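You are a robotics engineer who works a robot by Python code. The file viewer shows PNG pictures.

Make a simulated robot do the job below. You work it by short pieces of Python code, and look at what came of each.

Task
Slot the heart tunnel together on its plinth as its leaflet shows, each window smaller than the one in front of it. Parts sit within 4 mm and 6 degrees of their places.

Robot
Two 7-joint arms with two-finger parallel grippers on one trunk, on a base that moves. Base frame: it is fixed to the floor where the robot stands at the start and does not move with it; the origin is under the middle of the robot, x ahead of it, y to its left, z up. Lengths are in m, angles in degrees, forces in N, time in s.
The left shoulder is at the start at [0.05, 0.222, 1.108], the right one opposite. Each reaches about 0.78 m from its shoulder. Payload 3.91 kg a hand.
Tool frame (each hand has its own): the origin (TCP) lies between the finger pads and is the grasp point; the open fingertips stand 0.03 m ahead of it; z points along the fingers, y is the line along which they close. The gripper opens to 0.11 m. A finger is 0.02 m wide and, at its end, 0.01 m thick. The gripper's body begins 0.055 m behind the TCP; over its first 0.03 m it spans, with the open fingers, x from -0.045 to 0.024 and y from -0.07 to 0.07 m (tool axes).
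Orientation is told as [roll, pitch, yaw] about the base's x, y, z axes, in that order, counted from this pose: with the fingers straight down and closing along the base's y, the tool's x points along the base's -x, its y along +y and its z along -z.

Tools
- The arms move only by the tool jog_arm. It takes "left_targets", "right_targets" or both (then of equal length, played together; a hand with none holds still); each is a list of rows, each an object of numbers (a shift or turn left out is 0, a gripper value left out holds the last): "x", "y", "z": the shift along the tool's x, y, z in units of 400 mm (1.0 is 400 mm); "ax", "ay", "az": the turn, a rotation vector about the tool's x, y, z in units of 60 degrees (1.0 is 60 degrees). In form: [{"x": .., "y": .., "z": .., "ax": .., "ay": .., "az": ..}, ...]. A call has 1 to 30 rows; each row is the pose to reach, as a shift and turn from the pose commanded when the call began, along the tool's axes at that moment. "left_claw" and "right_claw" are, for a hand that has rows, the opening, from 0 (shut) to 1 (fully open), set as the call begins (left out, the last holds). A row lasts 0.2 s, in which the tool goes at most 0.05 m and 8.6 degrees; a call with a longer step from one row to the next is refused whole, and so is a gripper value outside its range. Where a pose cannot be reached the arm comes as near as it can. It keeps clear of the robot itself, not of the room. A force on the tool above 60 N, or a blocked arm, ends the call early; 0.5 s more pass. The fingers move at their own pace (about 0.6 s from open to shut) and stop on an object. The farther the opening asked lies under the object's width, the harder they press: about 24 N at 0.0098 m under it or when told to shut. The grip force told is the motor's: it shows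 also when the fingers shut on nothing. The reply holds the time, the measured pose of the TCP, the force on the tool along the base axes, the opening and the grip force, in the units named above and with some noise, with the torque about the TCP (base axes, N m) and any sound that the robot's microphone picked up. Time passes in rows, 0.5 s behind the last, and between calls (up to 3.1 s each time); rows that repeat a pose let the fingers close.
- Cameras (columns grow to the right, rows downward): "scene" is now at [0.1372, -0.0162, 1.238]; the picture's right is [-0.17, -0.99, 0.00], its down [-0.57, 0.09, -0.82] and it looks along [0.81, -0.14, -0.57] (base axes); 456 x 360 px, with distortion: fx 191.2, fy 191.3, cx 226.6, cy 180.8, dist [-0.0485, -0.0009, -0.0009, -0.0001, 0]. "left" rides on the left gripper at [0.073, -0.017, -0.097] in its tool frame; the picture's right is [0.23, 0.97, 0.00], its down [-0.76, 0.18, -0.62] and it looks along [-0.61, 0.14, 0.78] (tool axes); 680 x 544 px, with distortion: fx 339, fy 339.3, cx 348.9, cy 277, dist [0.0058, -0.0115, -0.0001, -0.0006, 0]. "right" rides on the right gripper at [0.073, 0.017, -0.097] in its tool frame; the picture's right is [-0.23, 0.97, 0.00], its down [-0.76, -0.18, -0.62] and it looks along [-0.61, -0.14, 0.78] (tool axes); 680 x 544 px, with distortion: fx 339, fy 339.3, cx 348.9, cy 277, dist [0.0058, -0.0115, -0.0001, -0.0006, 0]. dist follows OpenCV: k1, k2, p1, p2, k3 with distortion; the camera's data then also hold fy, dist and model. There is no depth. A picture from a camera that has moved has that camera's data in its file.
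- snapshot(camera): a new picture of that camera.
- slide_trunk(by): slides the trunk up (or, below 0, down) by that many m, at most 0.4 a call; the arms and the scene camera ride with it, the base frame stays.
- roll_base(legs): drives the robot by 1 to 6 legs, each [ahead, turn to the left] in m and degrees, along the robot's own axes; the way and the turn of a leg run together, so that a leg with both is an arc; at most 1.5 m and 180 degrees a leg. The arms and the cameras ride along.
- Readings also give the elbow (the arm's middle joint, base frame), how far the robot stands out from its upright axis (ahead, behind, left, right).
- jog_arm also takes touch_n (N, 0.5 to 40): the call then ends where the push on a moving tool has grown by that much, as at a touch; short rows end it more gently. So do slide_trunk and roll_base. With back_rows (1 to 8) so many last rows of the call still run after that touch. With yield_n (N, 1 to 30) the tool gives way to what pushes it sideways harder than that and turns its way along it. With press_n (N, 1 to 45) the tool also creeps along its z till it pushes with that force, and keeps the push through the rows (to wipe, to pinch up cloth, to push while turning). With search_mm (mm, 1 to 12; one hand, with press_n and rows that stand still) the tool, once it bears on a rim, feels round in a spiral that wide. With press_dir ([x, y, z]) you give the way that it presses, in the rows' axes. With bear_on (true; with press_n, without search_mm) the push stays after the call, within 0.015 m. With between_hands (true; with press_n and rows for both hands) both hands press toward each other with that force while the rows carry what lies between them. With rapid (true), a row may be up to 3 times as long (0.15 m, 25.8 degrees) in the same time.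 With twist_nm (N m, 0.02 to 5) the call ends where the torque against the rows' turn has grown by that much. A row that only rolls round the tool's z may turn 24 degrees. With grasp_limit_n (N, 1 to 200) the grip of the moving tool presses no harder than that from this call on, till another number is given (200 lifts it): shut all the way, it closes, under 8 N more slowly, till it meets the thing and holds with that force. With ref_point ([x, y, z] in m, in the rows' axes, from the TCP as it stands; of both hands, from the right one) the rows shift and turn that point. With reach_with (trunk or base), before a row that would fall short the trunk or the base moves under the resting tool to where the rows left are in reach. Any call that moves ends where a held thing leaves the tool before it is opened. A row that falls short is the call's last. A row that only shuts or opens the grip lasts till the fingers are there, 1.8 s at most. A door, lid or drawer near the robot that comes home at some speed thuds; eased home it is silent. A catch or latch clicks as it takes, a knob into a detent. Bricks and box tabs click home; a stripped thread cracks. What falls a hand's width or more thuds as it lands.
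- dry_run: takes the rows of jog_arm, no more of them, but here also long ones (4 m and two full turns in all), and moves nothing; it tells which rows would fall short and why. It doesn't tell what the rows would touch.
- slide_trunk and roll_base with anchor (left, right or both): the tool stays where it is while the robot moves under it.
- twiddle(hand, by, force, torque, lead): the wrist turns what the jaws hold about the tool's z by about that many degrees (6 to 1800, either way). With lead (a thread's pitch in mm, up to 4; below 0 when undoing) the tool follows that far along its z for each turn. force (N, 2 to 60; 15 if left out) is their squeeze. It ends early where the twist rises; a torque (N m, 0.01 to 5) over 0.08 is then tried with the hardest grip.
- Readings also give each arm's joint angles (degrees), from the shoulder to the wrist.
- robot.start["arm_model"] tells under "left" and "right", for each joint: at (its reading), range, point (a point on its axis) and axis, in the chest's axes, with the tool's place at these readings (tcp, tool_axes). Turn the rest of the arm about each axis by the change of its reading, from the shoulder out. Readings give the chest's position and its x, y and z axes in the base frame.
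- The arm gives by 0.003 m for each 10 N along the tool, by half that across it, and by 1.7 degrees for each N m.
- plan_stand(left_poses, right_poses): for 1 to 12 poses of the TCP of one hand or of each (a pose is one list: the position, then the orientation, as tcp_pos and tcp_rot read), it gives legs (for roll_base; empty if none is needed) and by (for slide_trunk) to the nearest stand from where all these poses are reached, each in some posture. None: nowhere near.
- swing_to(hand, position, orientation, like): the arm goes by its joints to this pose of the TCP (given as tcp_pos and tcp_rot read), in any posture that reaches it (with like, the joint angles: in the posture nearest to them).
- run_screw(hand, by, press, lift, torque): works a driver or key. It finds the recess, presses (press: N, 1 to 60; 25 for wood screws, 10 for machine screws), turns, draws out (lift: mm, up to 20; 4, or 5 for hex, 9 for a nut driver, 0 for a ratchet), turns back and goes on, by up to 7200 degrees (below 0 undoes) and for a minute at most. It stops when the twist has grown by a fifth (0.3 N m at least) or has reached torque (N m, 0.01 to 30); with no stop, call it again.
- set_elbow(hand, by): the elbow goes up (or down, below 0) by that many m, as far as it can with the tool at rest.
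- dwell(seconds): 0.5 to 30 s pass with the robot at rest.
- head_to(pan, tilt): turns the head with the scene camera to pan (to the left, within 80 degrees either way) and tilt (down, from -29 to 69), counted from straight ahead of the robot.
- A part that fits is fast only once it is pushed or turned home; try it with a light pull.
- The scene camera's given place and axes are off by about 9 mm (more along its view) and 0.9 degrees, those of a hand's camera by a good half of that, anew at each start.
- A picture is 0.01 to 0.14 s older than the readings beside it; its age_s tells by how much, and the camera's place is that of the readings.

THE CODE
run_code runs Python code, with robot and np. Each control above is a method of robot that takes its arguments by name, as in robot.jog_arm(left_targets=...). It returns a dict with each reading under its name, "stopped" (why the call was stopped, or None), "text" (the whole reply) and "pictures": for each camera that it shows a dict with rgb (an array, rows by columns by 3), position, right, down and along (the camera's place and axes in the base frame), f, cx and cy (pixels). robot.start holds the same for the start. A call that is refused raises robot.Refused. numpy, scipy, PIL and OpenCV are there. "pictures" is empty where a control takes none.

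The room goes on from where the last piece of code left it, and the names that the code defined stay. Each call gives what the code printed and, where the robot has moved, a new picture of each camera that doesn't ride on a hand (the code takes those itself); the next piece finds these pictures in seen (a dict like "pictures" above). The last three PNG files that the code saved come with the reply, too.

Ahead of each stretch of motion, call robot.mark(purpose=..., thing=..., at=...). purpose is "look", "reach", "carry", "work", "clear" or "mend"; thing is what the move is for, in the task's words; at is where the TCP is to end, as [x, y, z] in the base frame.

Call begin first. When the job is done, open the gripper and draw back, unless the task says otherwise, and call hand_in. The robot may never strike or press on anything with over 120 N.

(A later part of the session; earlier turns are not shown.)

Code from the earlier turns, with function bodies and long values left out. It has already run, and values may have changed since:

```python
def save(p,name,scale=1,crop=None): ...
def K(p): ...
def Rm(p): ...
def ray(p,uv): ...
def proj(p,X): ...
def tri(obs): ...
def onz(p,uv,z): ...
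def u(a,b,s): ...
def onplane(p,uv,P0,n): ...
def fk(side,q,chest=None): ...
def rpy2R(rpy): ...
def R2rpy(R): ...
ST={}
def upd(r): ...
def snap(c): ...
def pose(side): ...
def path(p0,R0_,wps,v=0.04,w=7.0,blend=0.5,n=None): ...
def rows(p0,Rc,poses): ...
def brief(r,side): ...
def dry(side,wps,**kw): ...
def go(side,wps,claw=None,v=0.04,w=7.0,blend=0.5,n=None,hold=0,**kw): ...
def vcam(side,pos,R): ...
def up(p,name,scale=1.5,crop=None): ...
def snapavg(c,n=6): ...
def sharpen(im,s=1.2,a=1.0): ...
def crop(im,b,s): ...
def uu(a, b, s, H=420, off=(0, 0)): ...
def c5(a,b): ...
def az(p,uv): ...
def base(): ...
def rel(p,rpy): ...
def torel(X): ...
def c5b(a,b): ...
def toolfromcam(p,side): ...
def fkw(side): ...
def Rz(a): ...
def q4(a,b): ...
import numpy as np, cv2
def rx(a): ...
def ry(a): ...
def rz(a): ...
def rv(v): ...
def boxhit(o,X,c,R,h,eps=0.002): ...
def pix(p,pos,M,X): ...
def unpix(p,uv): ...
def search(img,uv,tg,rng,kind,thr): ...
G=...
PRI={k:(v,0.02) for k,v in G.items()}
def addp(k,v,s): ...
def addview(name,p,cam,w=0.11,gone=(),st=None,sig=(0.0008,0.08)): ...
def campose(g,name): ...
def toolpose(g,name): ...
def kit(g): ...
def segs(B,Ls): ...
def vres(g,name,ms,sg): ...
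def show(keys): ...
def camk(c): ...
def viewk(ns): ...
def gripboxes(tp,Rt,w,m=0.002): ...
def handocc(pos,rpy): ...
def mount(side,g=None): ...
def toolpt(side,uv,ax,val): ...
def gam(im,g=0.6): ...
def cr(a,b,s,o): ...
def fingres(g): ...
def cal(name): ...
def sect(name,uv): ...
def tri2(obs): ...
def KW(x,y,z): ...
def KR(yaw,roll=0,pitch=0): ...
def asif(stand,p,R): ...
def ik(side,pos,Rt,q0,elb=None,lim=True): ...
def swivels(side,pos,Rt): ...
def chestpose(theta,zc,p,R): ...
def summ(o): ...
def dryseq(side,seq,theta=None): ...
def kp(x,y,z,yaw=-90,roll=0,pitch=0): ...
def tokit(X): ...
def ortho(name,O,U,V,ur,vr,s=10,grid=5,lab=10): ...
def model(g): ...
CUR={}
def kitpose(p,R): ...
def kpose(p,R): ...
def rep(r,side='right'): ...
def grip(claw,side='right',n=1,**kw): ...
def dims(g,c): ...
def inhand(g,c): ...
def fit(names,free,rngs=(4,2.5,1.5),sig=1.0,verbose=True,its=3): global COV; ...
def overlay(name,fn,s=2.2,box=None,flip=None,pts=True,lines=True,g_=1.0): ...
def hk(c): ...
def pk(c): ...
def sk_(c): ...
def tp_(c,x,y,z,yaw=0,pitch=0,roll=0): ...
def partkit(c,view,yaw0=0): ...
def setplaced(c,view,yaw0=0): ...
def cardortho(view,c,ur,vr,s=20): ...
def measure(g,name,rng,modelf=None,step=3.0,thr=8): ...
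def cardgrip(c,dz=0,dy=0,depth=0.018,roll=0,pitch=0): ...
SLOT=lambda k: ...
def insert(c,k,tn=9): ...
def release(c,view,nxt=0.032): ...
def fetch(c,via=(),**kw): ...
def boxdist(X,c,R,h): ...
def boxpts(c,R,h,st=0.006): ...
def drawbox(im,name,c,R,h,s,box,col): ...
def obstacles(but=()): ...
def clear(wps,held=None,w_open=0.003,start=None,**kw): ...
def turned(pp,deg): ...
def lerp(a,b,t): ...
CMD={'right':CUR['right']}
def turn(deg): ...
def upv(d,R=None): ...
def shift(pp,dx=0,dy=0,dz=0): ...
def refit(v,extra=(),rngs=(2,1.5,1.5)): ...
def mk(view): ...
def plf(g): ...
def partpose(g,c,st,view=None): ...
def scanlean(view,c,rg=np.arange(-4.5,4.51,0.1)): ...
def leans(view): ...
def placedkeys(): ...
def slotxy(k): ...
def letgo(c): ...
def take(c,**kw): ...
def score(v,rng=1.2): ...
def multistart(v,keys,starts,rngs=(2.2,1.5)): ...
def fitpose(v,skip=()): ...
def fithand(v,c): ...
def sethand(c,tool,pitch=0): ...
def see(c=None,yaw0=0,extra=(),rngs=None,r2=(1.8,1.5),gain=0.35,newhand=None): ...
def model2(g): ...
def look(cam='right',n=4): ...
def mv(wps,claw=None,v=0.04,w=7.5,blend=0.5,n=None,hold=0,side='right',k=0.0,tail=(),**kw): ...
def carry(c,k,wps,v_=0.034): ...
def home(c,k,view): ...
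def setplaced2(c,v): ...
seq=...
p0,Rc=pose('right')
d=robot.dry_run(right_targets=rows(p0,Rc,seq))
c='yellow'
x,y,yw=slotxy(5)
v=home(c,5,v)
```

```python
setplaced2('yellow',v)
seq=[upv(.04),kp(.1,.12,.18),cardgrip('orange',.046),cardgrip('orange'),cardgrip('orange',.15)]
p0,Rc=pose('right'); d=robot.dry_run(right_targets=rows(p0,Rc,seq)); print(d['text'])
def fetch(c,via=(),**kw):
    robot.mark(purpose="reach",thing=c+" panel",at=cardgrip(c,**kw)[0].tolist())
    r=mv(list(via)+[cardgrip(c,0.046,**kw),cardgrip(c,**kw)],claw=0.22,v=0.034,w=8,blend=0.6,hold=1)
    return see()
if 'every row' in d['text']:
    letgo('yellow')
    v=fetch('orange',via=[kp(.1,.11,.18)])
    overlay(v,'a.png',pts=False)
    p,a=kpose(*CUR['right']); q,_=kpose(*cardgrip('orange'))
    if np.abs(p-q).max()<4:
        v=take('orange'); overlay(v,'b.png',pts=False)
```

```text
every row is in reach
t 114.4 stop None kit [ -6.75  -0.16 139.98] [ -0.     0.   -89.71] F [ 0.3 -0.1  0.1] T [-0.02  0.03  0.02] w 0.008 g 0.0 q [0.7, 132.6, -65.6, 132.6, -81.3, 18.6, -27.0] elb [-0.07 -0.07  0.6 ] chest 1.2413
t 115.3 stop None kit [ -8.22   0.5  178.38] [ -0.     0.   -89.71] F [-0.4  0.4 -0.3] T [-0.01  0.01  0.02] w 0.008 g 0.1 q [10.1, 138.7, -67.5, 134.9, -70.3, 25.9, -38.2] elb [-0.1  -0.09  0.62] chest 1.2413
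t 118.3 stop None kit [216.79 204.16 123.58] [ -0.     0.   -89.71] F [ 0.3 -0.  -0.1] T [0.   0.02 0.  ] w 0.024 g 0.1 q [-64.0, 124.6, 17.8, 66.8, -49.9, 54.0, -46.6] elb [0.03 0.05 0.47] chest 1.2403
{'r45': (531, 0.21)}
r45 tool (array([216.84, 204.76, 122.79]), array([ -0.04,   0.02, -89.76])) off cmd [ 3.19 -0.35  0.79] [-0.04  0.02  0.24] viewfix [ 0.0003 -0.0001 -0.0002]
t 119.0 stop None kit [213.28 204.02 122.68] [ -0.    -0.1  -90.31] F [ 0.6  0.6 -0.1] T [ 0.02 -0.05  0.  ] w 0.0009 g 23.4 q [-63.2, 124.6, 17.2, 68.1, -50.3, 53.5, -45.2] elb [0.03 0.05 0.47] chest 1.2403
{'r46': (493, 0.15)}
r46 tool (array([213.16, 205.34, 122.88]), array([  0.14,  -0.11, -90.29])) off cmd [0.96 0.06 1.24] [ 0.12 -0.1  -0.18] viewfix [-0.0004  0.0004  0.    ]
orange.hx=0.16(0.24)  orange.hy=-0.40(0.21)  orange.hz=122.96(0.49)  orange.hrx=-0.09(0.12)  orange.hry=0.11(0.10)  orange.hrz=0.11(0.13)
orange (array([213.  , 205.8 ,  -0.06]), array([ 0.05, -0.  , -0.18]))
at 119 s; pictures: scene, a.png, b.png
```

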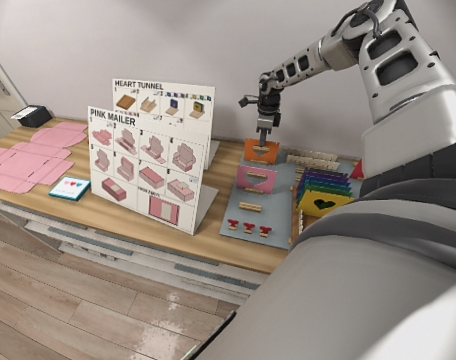

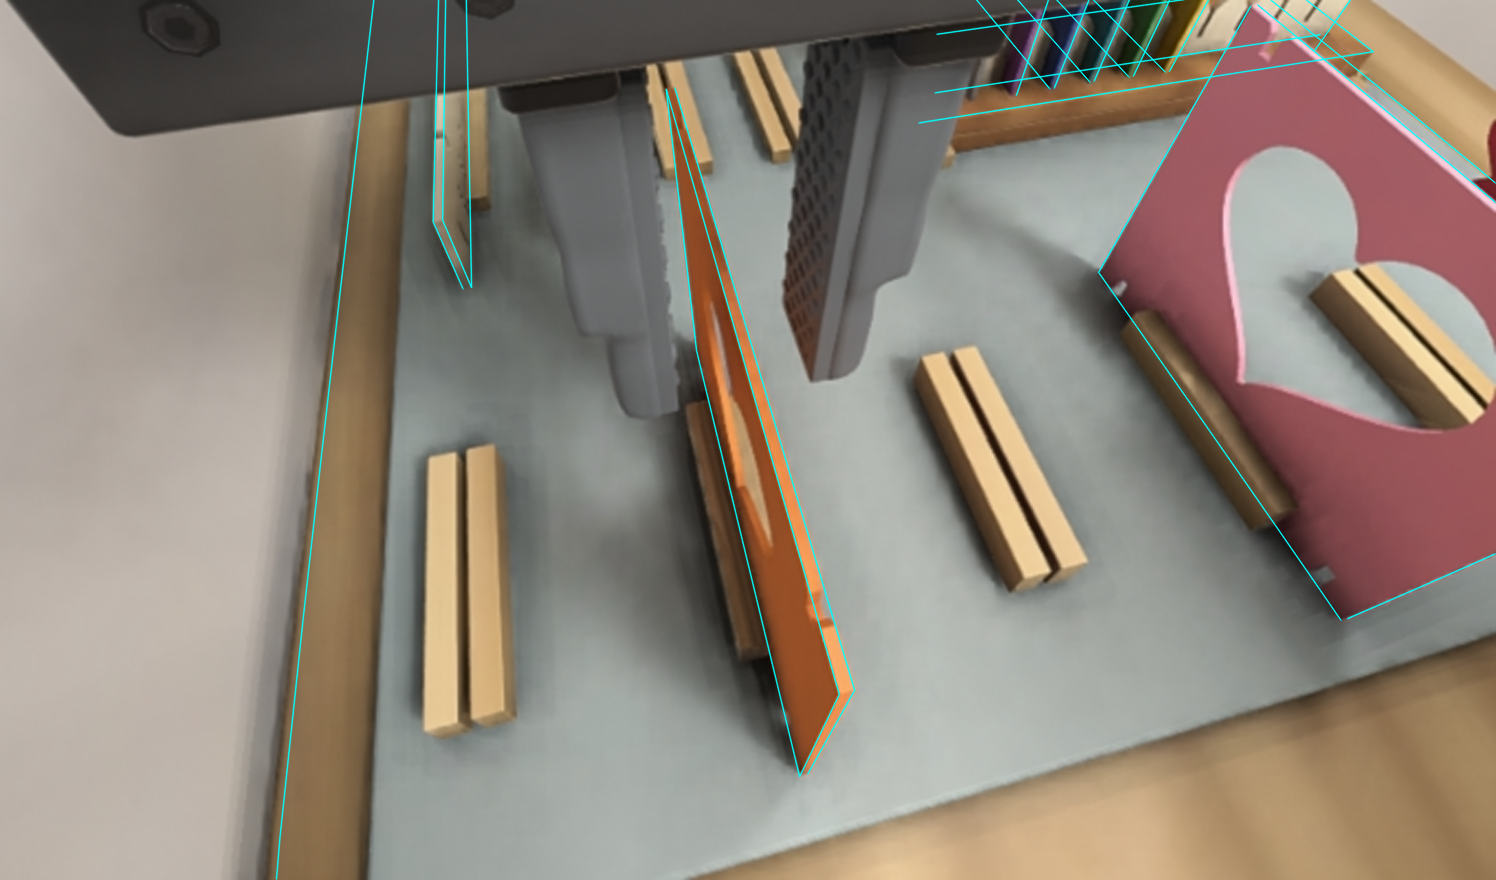

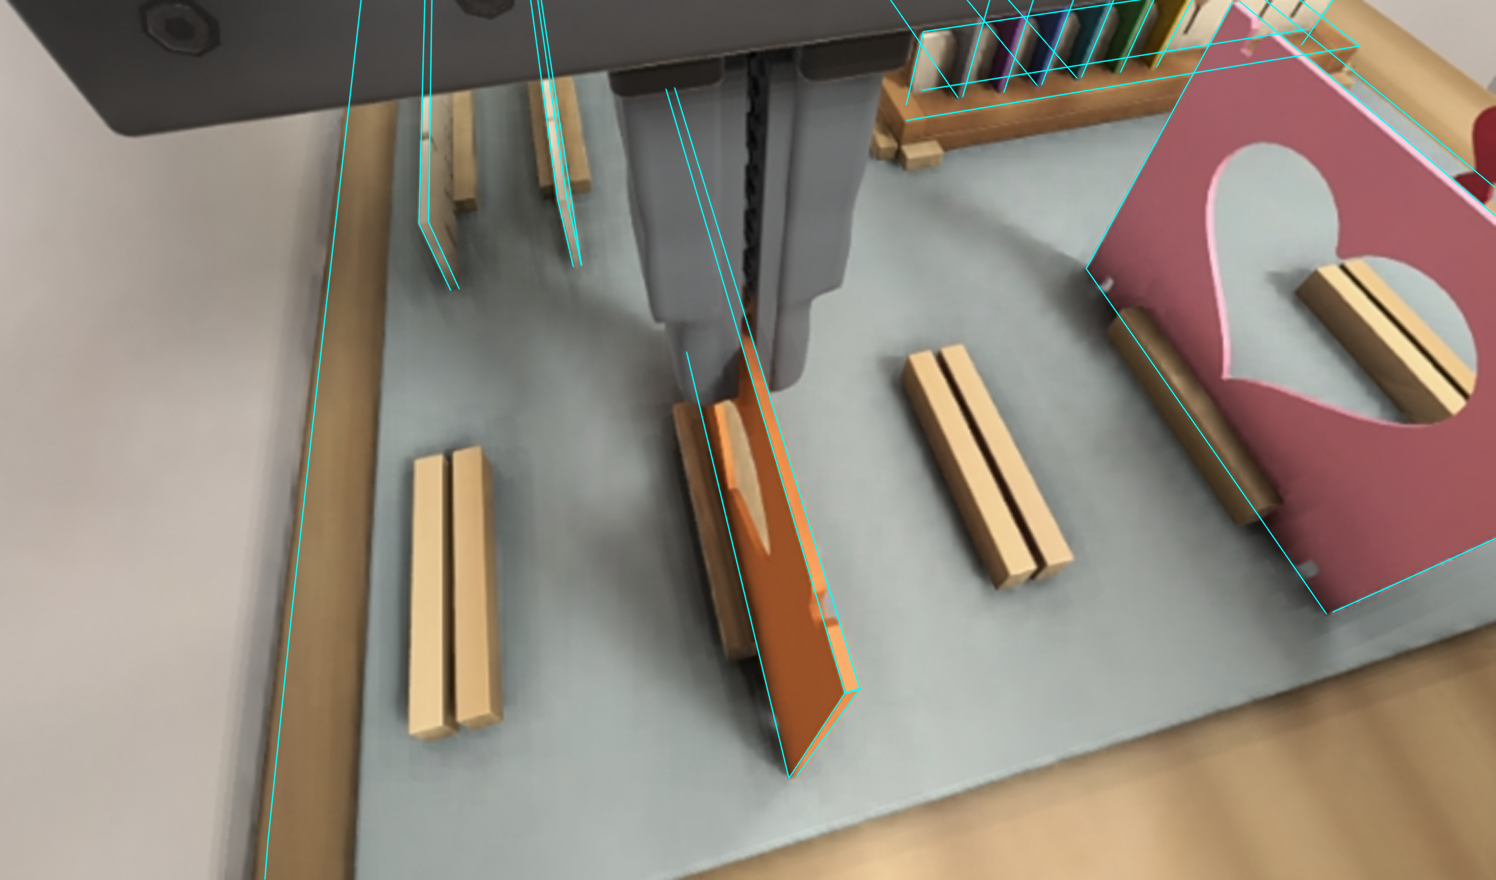

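```python
c='orange'
lift=[tp_(c,.213,.2055,.06),tp_(c,.15,.2,.152)]
for th in(30,32,34):
    after=turned(lift[-1],th-55.5)
    seq=[after,kp(-.03,0,.275),kp(-.027,0,.14),kp(-.027,0,.18),cardgrip('red',.046),cardgrip('red'),cardgrip('red',.15),kp(-.05,0,.275),kp(-.045,0,.14),kp(-.045,0,.18),cardgrip('pink',.046),cardgrip('pink'),cardgrip('pink',.07),kp(-.06,.12,.2),kp(-.065,0,.2),kp(-.063,0,.14),kp(-.063,0,.18),cardgrip('white',.046),cardgrip('white'),cardgrip('white',.07),kp(-.07,-.13,.2),kp(-.083,0,.2),kp(-.081,0,.14),kp(-.081,0,.2)]
    print(th,kpose(*after),end=' '); dryseq('right',seq,th)
dryseq('right',lift+[kp(-.03,0,.275),kp(-.027,0,.14)])
```

```text
30 (array([116.84, -75.54, 274.96]), array([   0.04,   -0.14, -115.61])) right hand would fall short: row 6, 7, 11, 12, 13 (row 6: joint 1 at its end (1 is at the shoulder); short by 0.045 m and 0.0 degrees; another posture of the arm reaches the last pose; with reach_with the robot looks for a place from which the rows are in reach)
32 (array([123.85, -54.77, 274.96]), array([   0.04,   -0.13, -113.61])) right hand would fall short: row 6, 12, 13 (row 6: joint 1 at its end (1 is at the shoulder); short by 0.031 m and 0.0 degrees; another posture of the arm reaches the last pose; with reach_with the robot looks for a place from which the rows are in reach)
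34 (array([130.13, -33.77, 274.96]), array([   0.05,   -0.13, -111.61])) every row is in reach
every row is in reach
at 119 s; pictures: scene
```

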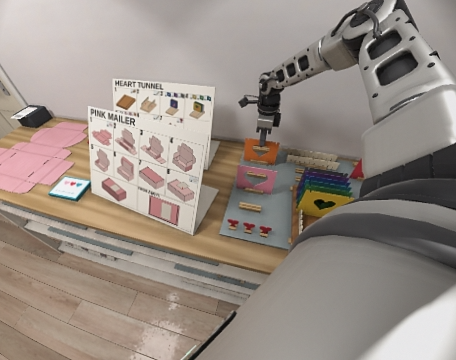

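```python
x,y,yw=slotxy(4)
robot.mark(purpose="carry",thing="orange panel",at=tp_(c,x,y,0.020,yw)[0].tolist())
lift=[tp_(c,.213,.2055,.06),tp_(c,.16,.2,.16,12)]
clear(lift,c,v=0.034,blend=0.7)
r=mv(lift,v=0.034,blend=0.7)
old=CMD['right']; h0=ST['robot x, y, heading'][2]
r=turn(-22)
v=see(c)
overlay(v,'a.png',pts=False)
wps=[tp_(c,x-.008,-.003,.148,yw),tp_(c,x-.003,y,.10,yw),tp_(c,x,y,.055,yw)]
clear(wps,c,v=0.034,blend=0.7); dryseq('right',wps+[tp_(c,x,y,.015,yw)])
```

```text
7 rows; near: {}
t 121.3 stop None kit [157.95 200.14 284.08] [  0.28  -0.35 -78.01] F [-0.5 -1.1  0. ] T [ 0.01  0.01 -0.04] w 0.0009 g 23.9 q [-23.8, 122.2, 5.8, 88.1, -58.5, 71.9, -45.1] elb [-0.01 -0.02  0.55] chest 1.2403
t 123.0 stop None kit [138.35 -36.31 283.88] [  0.05  -0.31 -99.61] F [-0.2 -0.4  0.1] T [ 0.01 -0.01  0.  ] w 0.0009 g 23.8 q [-23.9, 122.2, 5.9, 88.0, -58.5, 71.9, -45.2] elb [-0.1  -0.18  0.55] chest 1.2403
[0.1806, 0.0055, 36.4] [0.5, 0.293, 0.517, 0.543]
{'r47': (1109, 0.13)}
r47 tool (array([139.03, -35.92, 283.81]), array([  0.08,  -0.3 , -99.51])) off cmd [ 0.68  0.39 -0.07] [0.03 0.01 0.11] viewfix [0.     0.     0.0003]
orange.hx=0.18(0.24)  orange.hy=-0.36(0.10)  orange.hz=122.91(0.49)  orange.hrx=-0.12(0.14)  orange.hry=0.06(0.06)  orange.hrz=0.08(0.11)
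orange (array([139.34, -35.52, 160.9 ]), array([-0.03, -0.22, -9.43]))
leans {'green': (1.8, 47), 'purple': (1.8, 51), 'blue': (1.4, 50), 'yellow': (-0.0, 40), 'grey': (1.7, 53), 'teal': (1.8, 52)}
10 rows; near: {'part-rail1': (8.5, 9), 'part-rail2': (8.5, 9), 'part-yellow': (15.7, 9), 'fing-yellow': (18.6, 9), 'part-green': (20.7, 4), 'part-teal': (22.0, 4), 'part-blue': (23.5, 3)}
every row is in reach
at 123 s; pictures: scene, a.png
```

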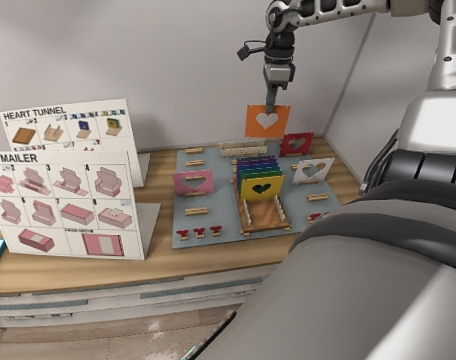

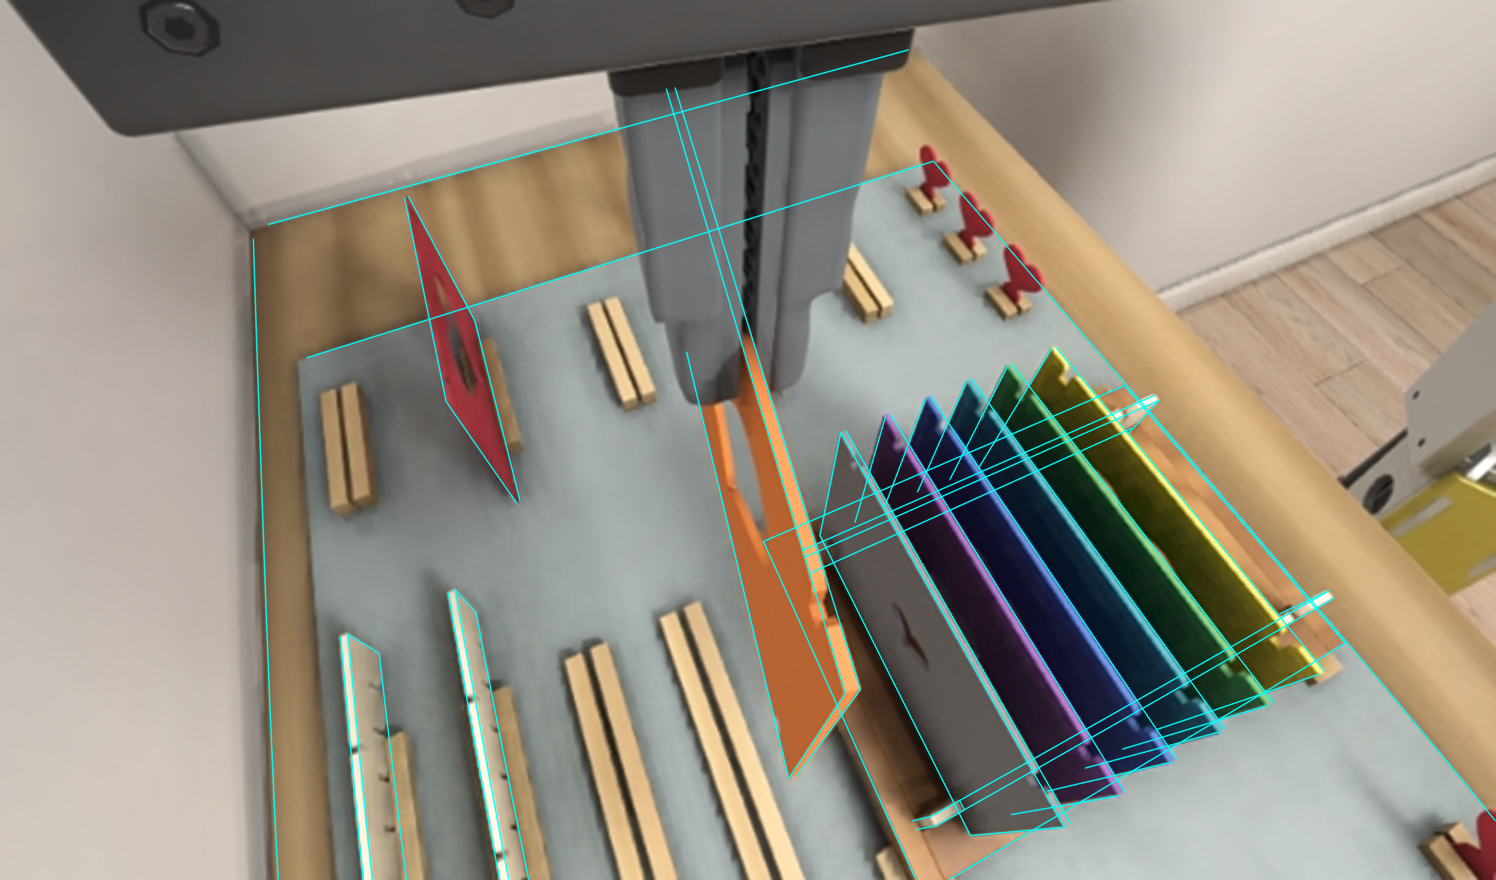

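```python
v=carry(c,4,wps[:2])
overlay(v,'b.png',pts=False)
v=home(c,4,v)
overlay(v,'a.png',pts=False,lines=False)
seq=[upv(.04),cardgrip('red',.046),cardgrip('red'),cardgrip('red',.15),kp(-.05,0,.275),kp(-.045,0,.14),kp(-.045,0,.18),cardgrip('pink',.046),cardgrip('pink'),cardgrip('pink',.07),kp(-.06,.12,.2),kp(-.065,0,.2),kp(-.063,0,.14),kp(-.063,0,.18),cardgrip('white',.046),cardgrip('white'),cardgrip('white',.07),kp(-.07,-.13,.2),kp(-.083,0,.2),kp(-.081,0,.14),kp(-.081,0,.2),kp(.245,0,.17),kp(.245,0,.056)]
dryseq('right',seq)
```

```text
10 rows; near: {'part-rail1': (8.5, 9), 'part-rail2': (8.5, 9), 'part-yellow': (15.7, 9), 'fing-yellow': (18.6, 9), 'part-green': (20.7, 4), 'part-teal': (22.0, 4), 'part-blue': (23.5, 3)}
t 126.9 stop None kit [-28.5   -0.77 156.88] [  0.3   -0.1  -89.51] F [ 0.4 -0.3 -0.4] T [ 0.02 -0.01  0.03] w 0.0009 g 24.5 q [-17.5, 113.3, -10.6, 129.1, -89.7, 53.4, -16.2] elb [-0.11 -0.22  0.52] chest 1.2402
{'r48': (1614, 0.28)}
r48 tool (array([-27.17,  -1.21, 155.58]), array([  0.46,  -0.06, -89.55])) off cmd [-0.66 -0.81  0.16] [0.34 0.01 0.08] viewfix [ 0.0006 -0.0012  0.0008]
orange.hx=0.07(0.28)  orange.hy=-0.33(0.10)  orange.hz=122.93(0.49)  orange.hrx=-0.15(0.14)  orange.hry=0.03(0.06)  orange.hrz=0.05(0.11)
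orange (array([-27.38,  -0.16,  32.66]), array([ 0.31, -0.03,  0.49]))
rail1.px=-0.23(0.13)  rail2.px=0.54(0.40)
leans {'green': (-0.5, 34), 'purple': (-0.2, 46), 'blue': (-0.9, 51), 'yellow': (-1.0, 60), 'teal': (-0.6, 47)}
t 128.9 stop stopped in row 6 (right hand): the force on the tool changed by as much as was asked; the commanded pose now lies on the row's line, as far along as the tool got kit [-26.8    1.35 143.78] [ -0.2    0.1  -89.71] F [-0.7 -0.5  1.7] T [0.04 0.05 0.01] w 0.0009 g 23.5 q [-22.9, 112.2, -6.9, 128.0, -91.9, 53.3, -14.9] elb [-0.1  -0.22  0.51] chest 1.2401
    ["stopped in row 6 (right hand): the force on the tool changed by as much as was asked; the commanded pose now lies on the row's line, as far along as the tool got"]
{'r49': (1802, 0.29)}
r49 tool (array([-26.28,   0.1 , 143.32]), array([ -0.05,  -0.05, -89.62])) off cmd [-0.03  0.12 -0.45] [-0.04 -0.02  0.05] viewfix [-0.0013  0.     -0.0004]
orange.hx=-0.05(0.27)  orange.hy=-0.90(0.13)  orange.hz=122.90(0.49)  orange.hrx=-0.19(0.14)  orange.hry=0.34(0.08)  orange.hrz=0.05(0.13)
orange (array([-27.07,  -0.06,  20.42]), array([-0.24,  0.29,  0.44]))
leans {'green': (0.7, 44), 'purple': (1.6, 44), 'blue': (0.1, 56), 'yellow': (0.1, 51), 'grey': (1.2, 20), 'teal': (0.5, 52)}
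every row is in reach
at 129 s; pictures: scene, b.png, a.png
```

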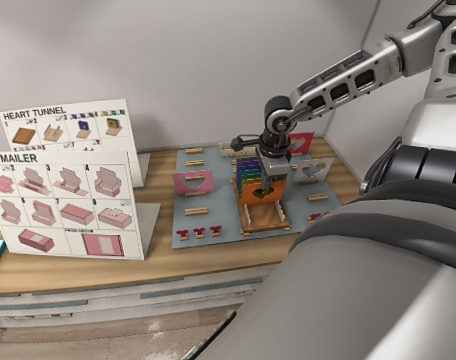

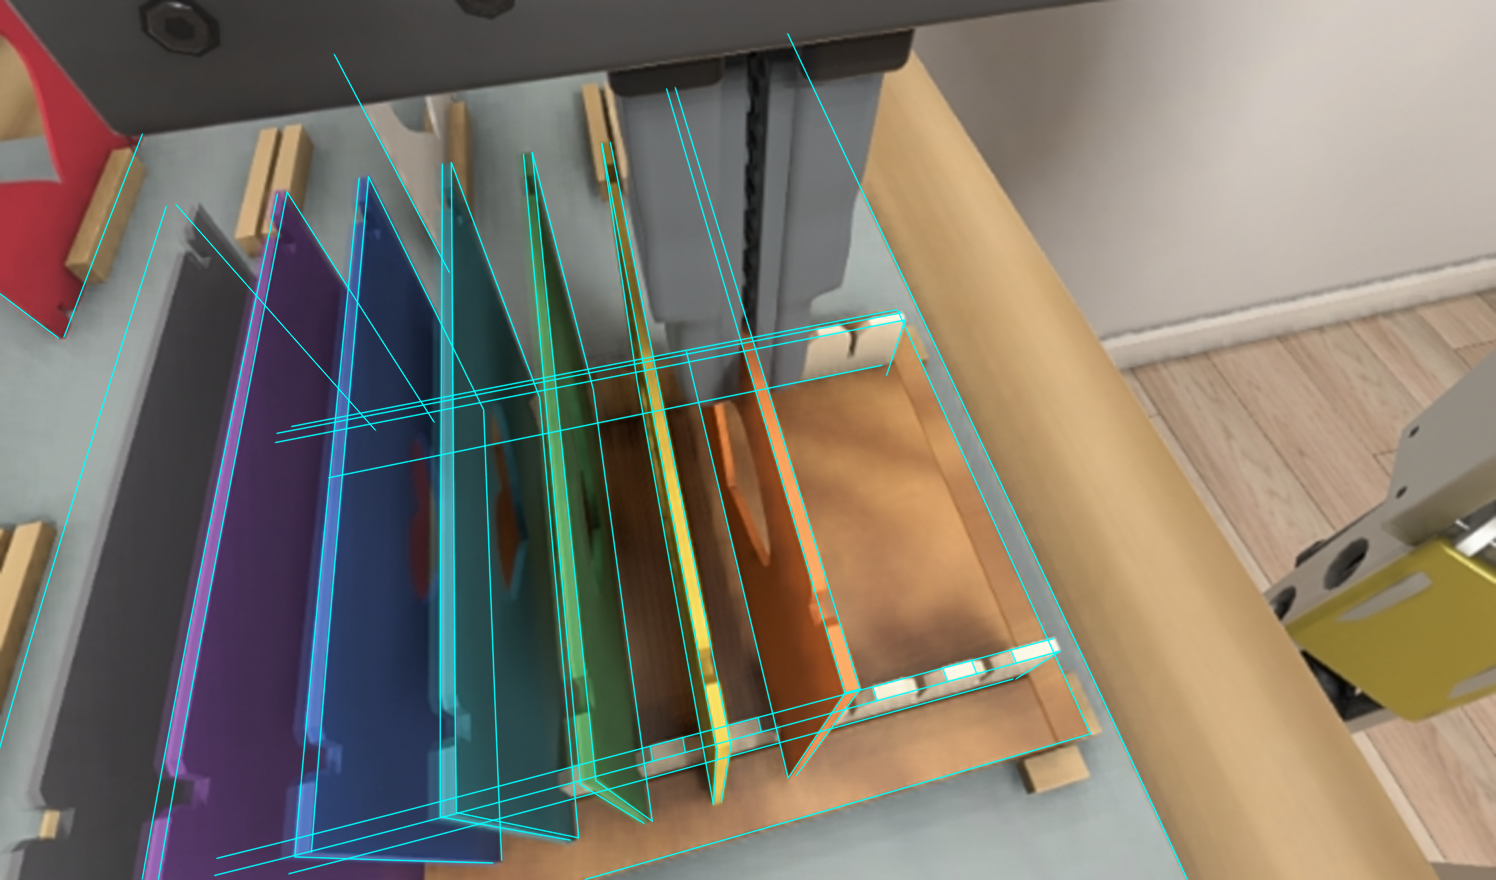

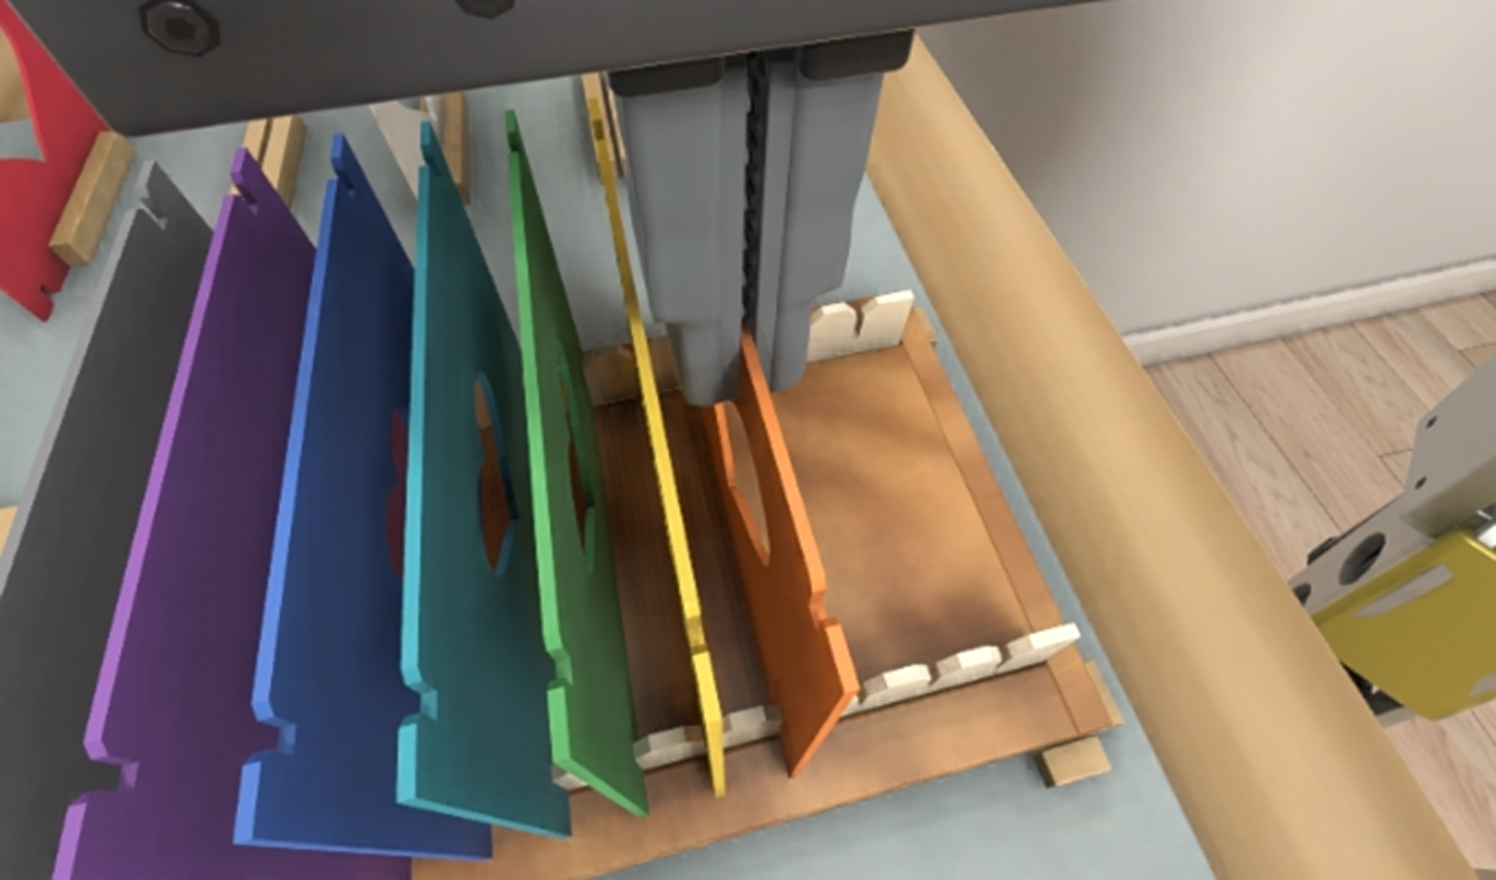

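```python
mv0=mv
def mv(wps,claw=None,v=0.04,w=7.5,blend=0.5,n=None,hold=0,side='right',k=0.0,tail=(),**kw):
    p0,Rc=lerp(CMD[side],CUR[side],k); ps=path(p0,Rc,wps,v,w,blend,n)+list(tail)
    if len(ps)>3:
        d=robot.dry_run(**{side+'_targets':rows(p0,Rc,ps)})
        assert 'every row' in d['text'],d['text']
    return mv0(wps,claw,v,w,blend,n,hold,side,k,tail,**kw)
setplaced2('orange',v); G['orange.px']=SLOT(4)+.0002
letgo('orange')
v=fetch('red',via=[kp(.1,-.11,.182)])
overlay(v,'a.png',pts=False)
p,a=kpose(*CUR['right']); q,_=kpose(*cardgrip('red'))
if np.abs(p-q).max()<4:
    v=take('red'); overlay(v,'b.png',pts=False)
    c='red';x,y,yw=slotxy(3)
    wps=[tp_(c,.2135,-.2055,.06),tp_(c,.16,-.18,.155),tp_(c,x+.015,-.02,.158),tp_(c,x-.008,-.003,.143,yw),tp_(c,x-.003,y,.10,yw)]
    clear(wps,c,v=0.034,blend=0.7)
```

```text
t 129.4 stop None kit [-26.6    1.34 143.78] [ -0.1    0.1  -89.71] F [ 0.1 -0.5  0.2] T [-0.02  0.    0.02] w 0.0079 g 0.1 q [-22.9, 112.2, -6.9, 128.0, -91.8, 53.3, -14.9] elb [-0.1  -0.22  0.51] chest 1.2402
t 130.4 stop None kit [-28.01   1.31 178.28] [ -0.2    0.1  -89.71] F [ 0.4 -1.1  0.1] T [-0.01 -0.01  0.  ] w 0.0079 g 0.2 q [-12.6, 114.9, -10.8, 129.9, -85.1, 56.5, -17.9] elb [-0.12 -0.22  0.53] chest 1.2402
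t 133.9 stop None kit [ 214.05 -207.04  119.88] [ -0.2   -0.   -89.81] F [ 0.   0.  -0.3] T [ 0.02 -0.02 -0.03] w 0.0238 g 0.2 q [41.4, 65.0, -23.0, 42.2, -118.0, 89.7, -90.5] elb [-0.07 -0.18  0.32] chest 1.2361
{'r50': (396, 0.09)}
r50 tool (array([ 214.14, -206.58,  120.24]), array([ -0.13,  -0.14, -90.  ])) off cmd [ 0.28 -0.92 -1.76] [-0.13 -0.14  0.  ] viewfix [ 0.0017 -0.      0.0001]
t 134.8 stop None kit [ 212.6  -205.87  124.18] [ -0.2   -0.   -89.81] F [-0.2 -0.1  0. ] T [-0.01 -0.01 -0.01] w 0.0009 g 24.5 q [41.5, 65.1, -23.1, 42.6, -118.0, 90.1, -90.2] elb [-0.08 -0.19  0.32] chest 1.2361
{'r51': (396, 0.14)}
r51 tool (array([ 214.57, -204.38,  124.01]), array([ -0.22,  -0.03, -89.8 ])) off cmd [0.84 0.87 1.21] [-0.28 -0.09  0.2 ] viewfix [0.0009 0.0008 0.0003]
red.hx=1.11(0.24)  red.hy=-0.75(0.20)  red.hz=123.92(0.49)  red.hrx=0.25(0.14)  red.hry=-0.08(0.10)  red.hrz=0.07(0.13)
red (array([ 213.88, -203.74,    0.08]), array([ 0.03, -0.11,  0.27]))
17 rows; near: {'part-orange': (18.4, 14)}
at 135 s; pictures: scene, a.png, b.png
```

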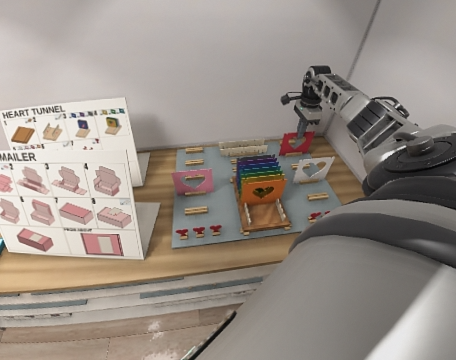

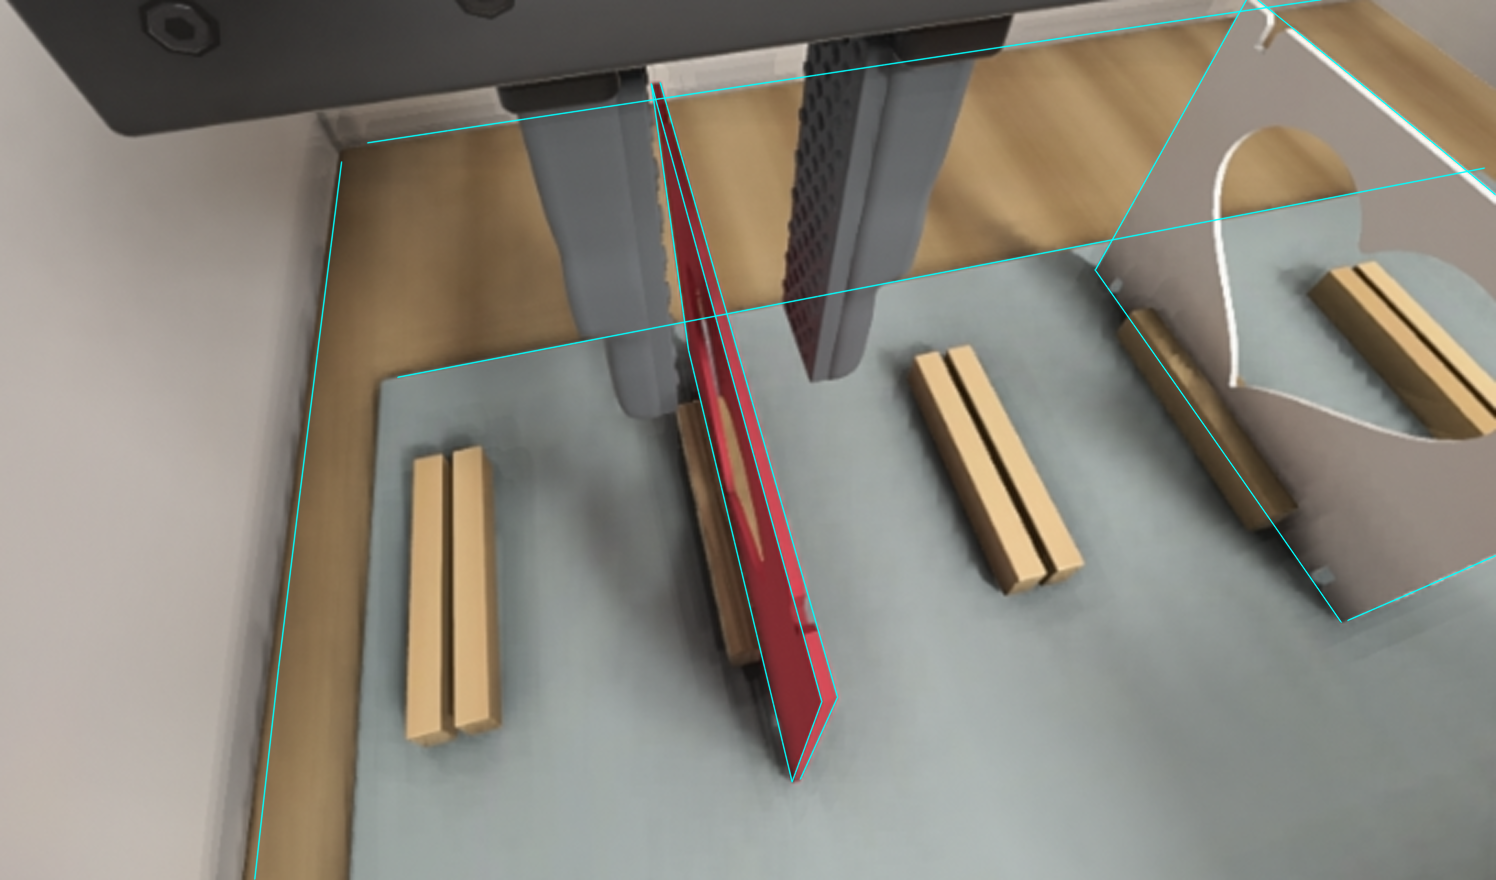

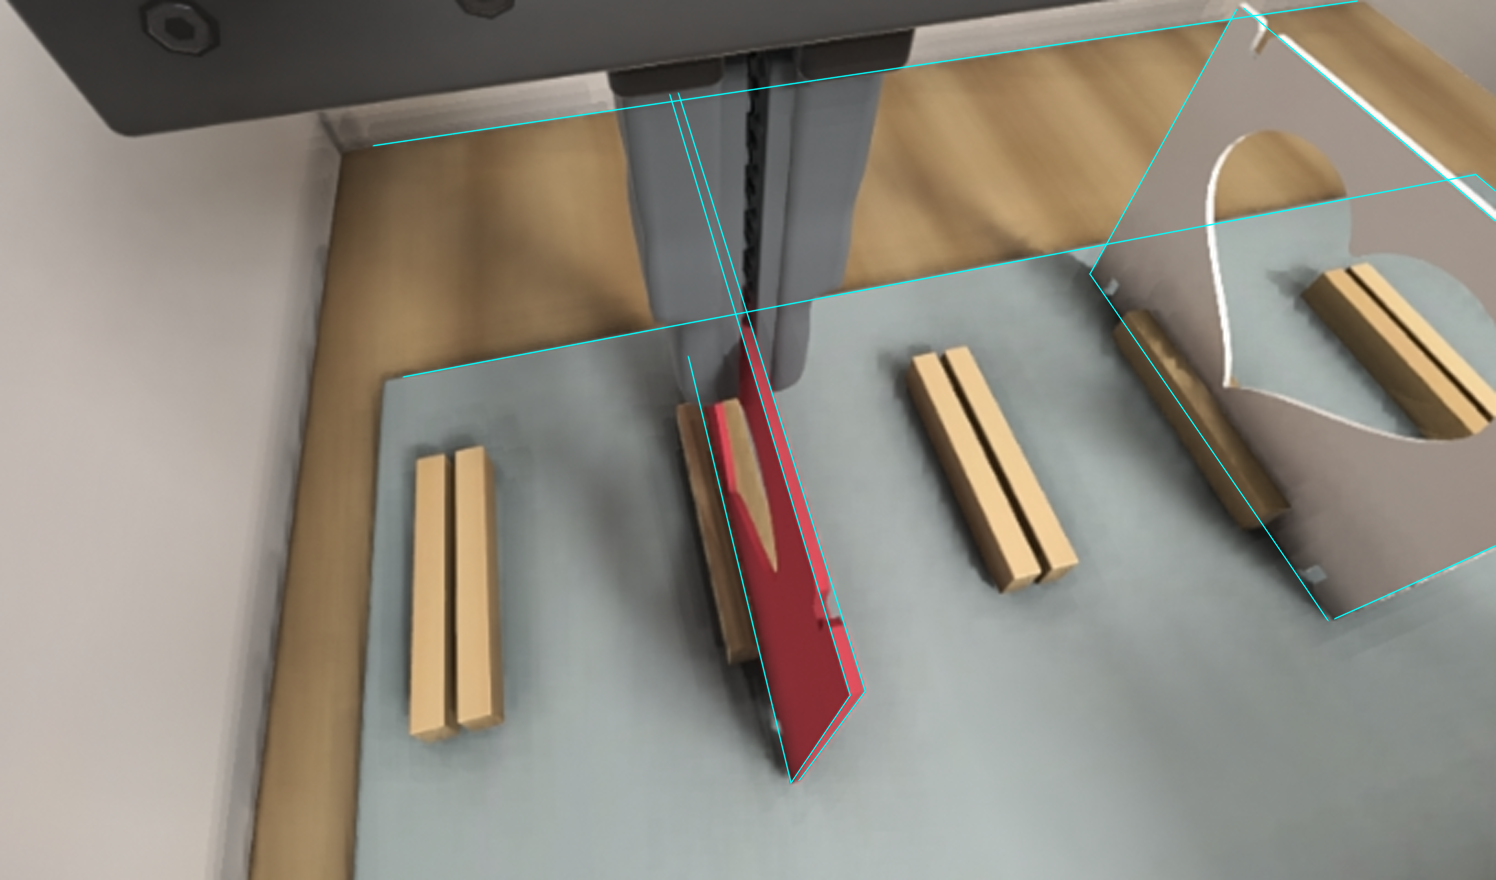

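```python
import inspect
print(c,x,y,yw,[np.round(tokit(w[0])*1000,1) if isinstance(w,(tuple,list)) else w for w in wps])
v=carry('red',3,wps)
```

```text
red -0.04481680858551886 -1.5107489505929529e-05 0.4204976369684391 [array([ 214.4, -206.1,  183.9]), array([ 160.9, -180.6,  278.9]), array([-28.9, -20.6, 281.9]), array([-51.9,  -3.6, 266.9]), array([-46.9,  -0.6, 223.9])]
18 rows; near: {'part-rail2': (8.4, 17), 'part-rail1': (8.5, 17), 'part-orange': (16.2, 17), 'fing-orange': (19.2, 17)}
t 139.6 stop None kit [-45.21  -0.51 156.18] [ -0.2   -0.   -89.81] F [ 0.7 -0.  -0.9] T [0.03 0.03 0.04] w 0.0009 g 23.8 q [15.5, 95.1, -32.8, 132.8, -98.3, 74.2, -14.5] elb [-0.13 -0.26  0.43] chest 1.2361
{'r52': (1809, 0.24)}
r52 tool (array([-44.21,  -0.21, 155.82]), array([ -0.2 ,  -0.03, -90.  ])) off cmd [-0.31  0.37 -0.6 ] [ 0.05 -0.11 -0.35] viewfix [-0.0004  0.0006 -0.0009]
red.hx=1.11(0.26)  red.hy=-0.72(0.10)  red.hz=123.88(0.49)  red.hrx=0.24(0.13)  red.hry=-0.13(0.06)  red.hrz=0.05(0.12)
red (array([-44.88,   0.45,  31.94]), array([ 0.04, -0.15,  0.04]))
rail1.px=0.13(0.13)  rail2.px=0.65(0.34)
leans {'green': (0.4, 50), 'purple': (0.6, 54), 'orange': (0.1, 56), 'blue': (-0.1, 55), 'yellow': (1.2, 55), 'grey': (0.1, 19), 'teal': (0.2, 53)}
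at 140 s; pictures: scene
```

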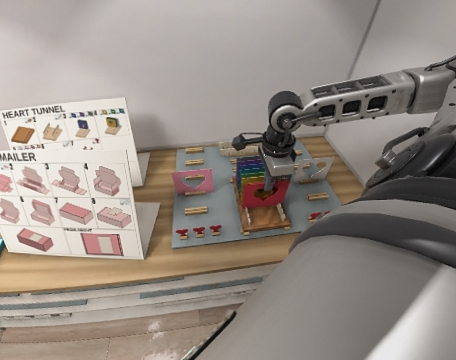

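```python
v=home('red',3,v)
overlay(v,'a.png')
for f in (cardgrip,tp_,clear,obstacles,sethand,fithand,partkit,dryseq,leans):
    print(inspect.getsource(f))
```

```text
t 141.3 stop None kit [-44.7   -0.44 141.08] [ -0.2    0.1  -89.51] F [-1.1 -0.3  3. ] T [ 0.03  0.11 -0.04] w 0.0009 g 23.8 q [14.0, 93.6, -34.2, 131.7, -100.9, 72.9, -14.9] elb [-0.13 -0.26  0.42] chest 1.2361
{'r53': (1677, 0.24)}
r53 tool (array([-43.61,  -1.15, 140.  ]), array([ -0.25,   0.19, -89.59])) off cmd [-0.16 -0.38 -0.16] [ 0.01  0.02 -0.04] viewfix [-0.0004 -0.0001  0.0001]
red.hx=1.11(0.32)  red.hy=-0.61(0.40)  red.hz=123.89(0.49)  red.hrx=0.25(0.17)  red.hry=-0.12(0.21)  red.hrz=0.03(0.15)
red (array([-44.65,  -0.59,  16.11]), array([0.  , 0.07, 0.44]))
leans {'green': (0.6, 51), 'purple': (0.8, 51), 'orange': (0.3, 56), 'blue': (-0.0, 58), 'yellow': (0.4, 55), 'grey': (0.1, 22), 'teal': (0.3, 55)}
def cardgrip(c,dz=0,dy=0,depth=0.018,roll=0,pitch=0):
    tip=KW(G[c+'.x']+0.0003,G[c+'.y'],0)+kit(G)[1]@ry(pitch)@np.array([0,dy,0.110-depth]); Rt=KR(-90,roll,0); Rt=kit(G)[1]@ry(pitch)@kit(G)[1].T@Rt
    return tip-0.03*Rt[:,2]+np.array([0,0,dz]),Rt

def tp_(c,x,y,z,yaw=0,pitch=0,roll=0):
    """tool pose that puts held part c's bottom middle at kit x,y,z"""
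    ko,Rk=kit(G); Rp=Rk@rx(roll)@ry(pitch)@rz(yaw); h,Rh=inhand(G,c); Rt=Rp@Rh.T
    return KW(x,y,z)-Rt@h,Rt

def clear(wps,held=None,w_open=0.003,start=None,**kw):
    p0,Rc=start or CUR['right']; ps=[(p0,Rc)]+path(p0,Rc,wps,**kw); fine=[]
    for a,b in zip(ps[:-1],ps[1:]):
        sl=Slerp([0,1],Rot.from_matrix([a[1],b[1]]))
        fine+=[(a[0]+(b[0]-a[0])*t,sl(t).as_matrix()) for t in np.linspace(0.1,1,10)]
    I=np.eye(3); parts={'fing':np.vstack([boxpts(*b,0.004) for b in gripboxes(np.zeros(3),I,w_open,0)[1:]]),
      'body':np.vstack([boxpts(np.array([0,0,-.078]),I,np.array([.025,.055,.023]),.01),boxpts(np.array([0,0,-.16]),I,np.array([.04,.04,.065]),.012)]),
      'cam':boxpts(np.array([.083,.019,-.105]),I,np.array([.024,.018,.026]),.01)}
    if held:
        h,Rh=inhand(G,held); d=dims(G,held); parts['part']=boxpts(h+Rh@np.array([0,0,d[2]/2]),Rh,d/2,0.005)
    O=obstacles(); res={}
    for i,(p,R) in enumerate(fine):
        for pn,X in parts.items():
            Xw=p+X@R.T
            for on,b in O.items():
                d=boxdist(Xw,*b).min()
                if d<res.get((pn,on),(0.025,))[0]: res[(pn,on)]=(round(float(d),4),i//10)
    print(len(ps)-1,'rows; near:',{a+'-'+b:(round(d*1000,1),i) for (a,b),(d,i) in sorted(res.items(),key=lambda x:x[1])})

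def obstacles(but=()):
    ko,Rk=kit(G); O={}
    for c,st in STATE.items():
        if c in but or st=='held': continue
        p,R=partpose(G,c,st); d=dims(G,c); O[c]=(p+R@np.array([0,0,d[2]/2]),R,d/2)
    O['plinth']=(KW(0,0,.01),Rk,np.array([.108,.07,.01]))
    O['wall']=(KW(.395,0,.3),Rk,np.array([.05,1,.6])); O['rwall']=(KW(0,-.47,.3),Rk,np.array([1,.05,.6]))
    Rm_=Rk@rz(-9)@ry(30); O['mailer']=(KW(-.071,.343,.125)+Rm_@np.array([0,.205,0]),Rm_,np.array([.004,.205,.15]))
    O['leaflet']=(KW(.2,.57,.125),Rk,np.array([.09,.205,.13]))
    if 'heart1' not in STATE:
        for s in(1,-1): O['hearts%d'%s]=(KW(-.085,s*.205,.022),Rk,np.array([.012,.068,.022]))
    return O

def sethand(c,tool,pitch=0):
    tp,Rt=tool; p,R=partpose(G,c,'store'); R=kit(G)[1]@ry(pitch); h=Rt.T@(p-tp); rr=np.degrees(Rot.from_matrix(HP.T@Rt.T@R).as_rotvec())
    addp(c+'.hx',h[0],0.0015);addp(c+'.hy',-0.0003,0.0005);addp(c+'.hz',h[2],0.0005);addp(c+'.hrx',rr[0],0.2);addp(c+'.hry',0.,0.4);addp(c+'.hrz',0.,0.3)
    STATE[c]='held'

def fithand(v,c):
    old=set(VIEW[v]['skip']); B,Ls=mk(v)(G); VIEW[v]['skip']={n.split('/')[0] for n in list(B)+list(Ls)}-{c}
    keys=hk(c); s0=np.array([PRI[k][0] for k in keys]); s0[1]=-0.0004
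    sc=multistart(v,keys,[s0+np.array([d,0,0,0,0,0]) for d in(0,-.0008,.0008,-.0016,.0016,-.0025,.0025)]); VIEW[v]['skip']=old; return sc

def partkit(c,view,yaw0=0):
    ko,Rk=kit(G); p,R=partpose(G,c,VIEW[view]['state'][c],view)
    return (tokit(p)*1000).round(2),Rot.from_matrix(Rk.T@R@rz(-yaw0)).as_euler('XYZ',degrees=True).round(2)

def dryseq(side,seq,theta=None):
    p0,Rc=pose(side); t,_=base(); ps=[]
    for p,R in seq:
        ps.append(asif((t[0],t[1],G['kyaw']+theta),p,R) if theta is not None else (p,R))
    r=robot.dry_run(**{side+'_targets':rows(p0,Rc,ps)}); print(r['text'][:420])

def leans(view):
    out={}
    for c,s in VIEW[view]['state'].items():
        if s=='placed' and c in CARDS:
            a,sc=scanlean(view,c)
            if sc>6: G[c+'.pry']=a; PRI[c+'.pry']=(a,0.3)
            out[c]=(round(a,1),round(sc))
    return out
at 141 s; pictures: scene, a.png
```

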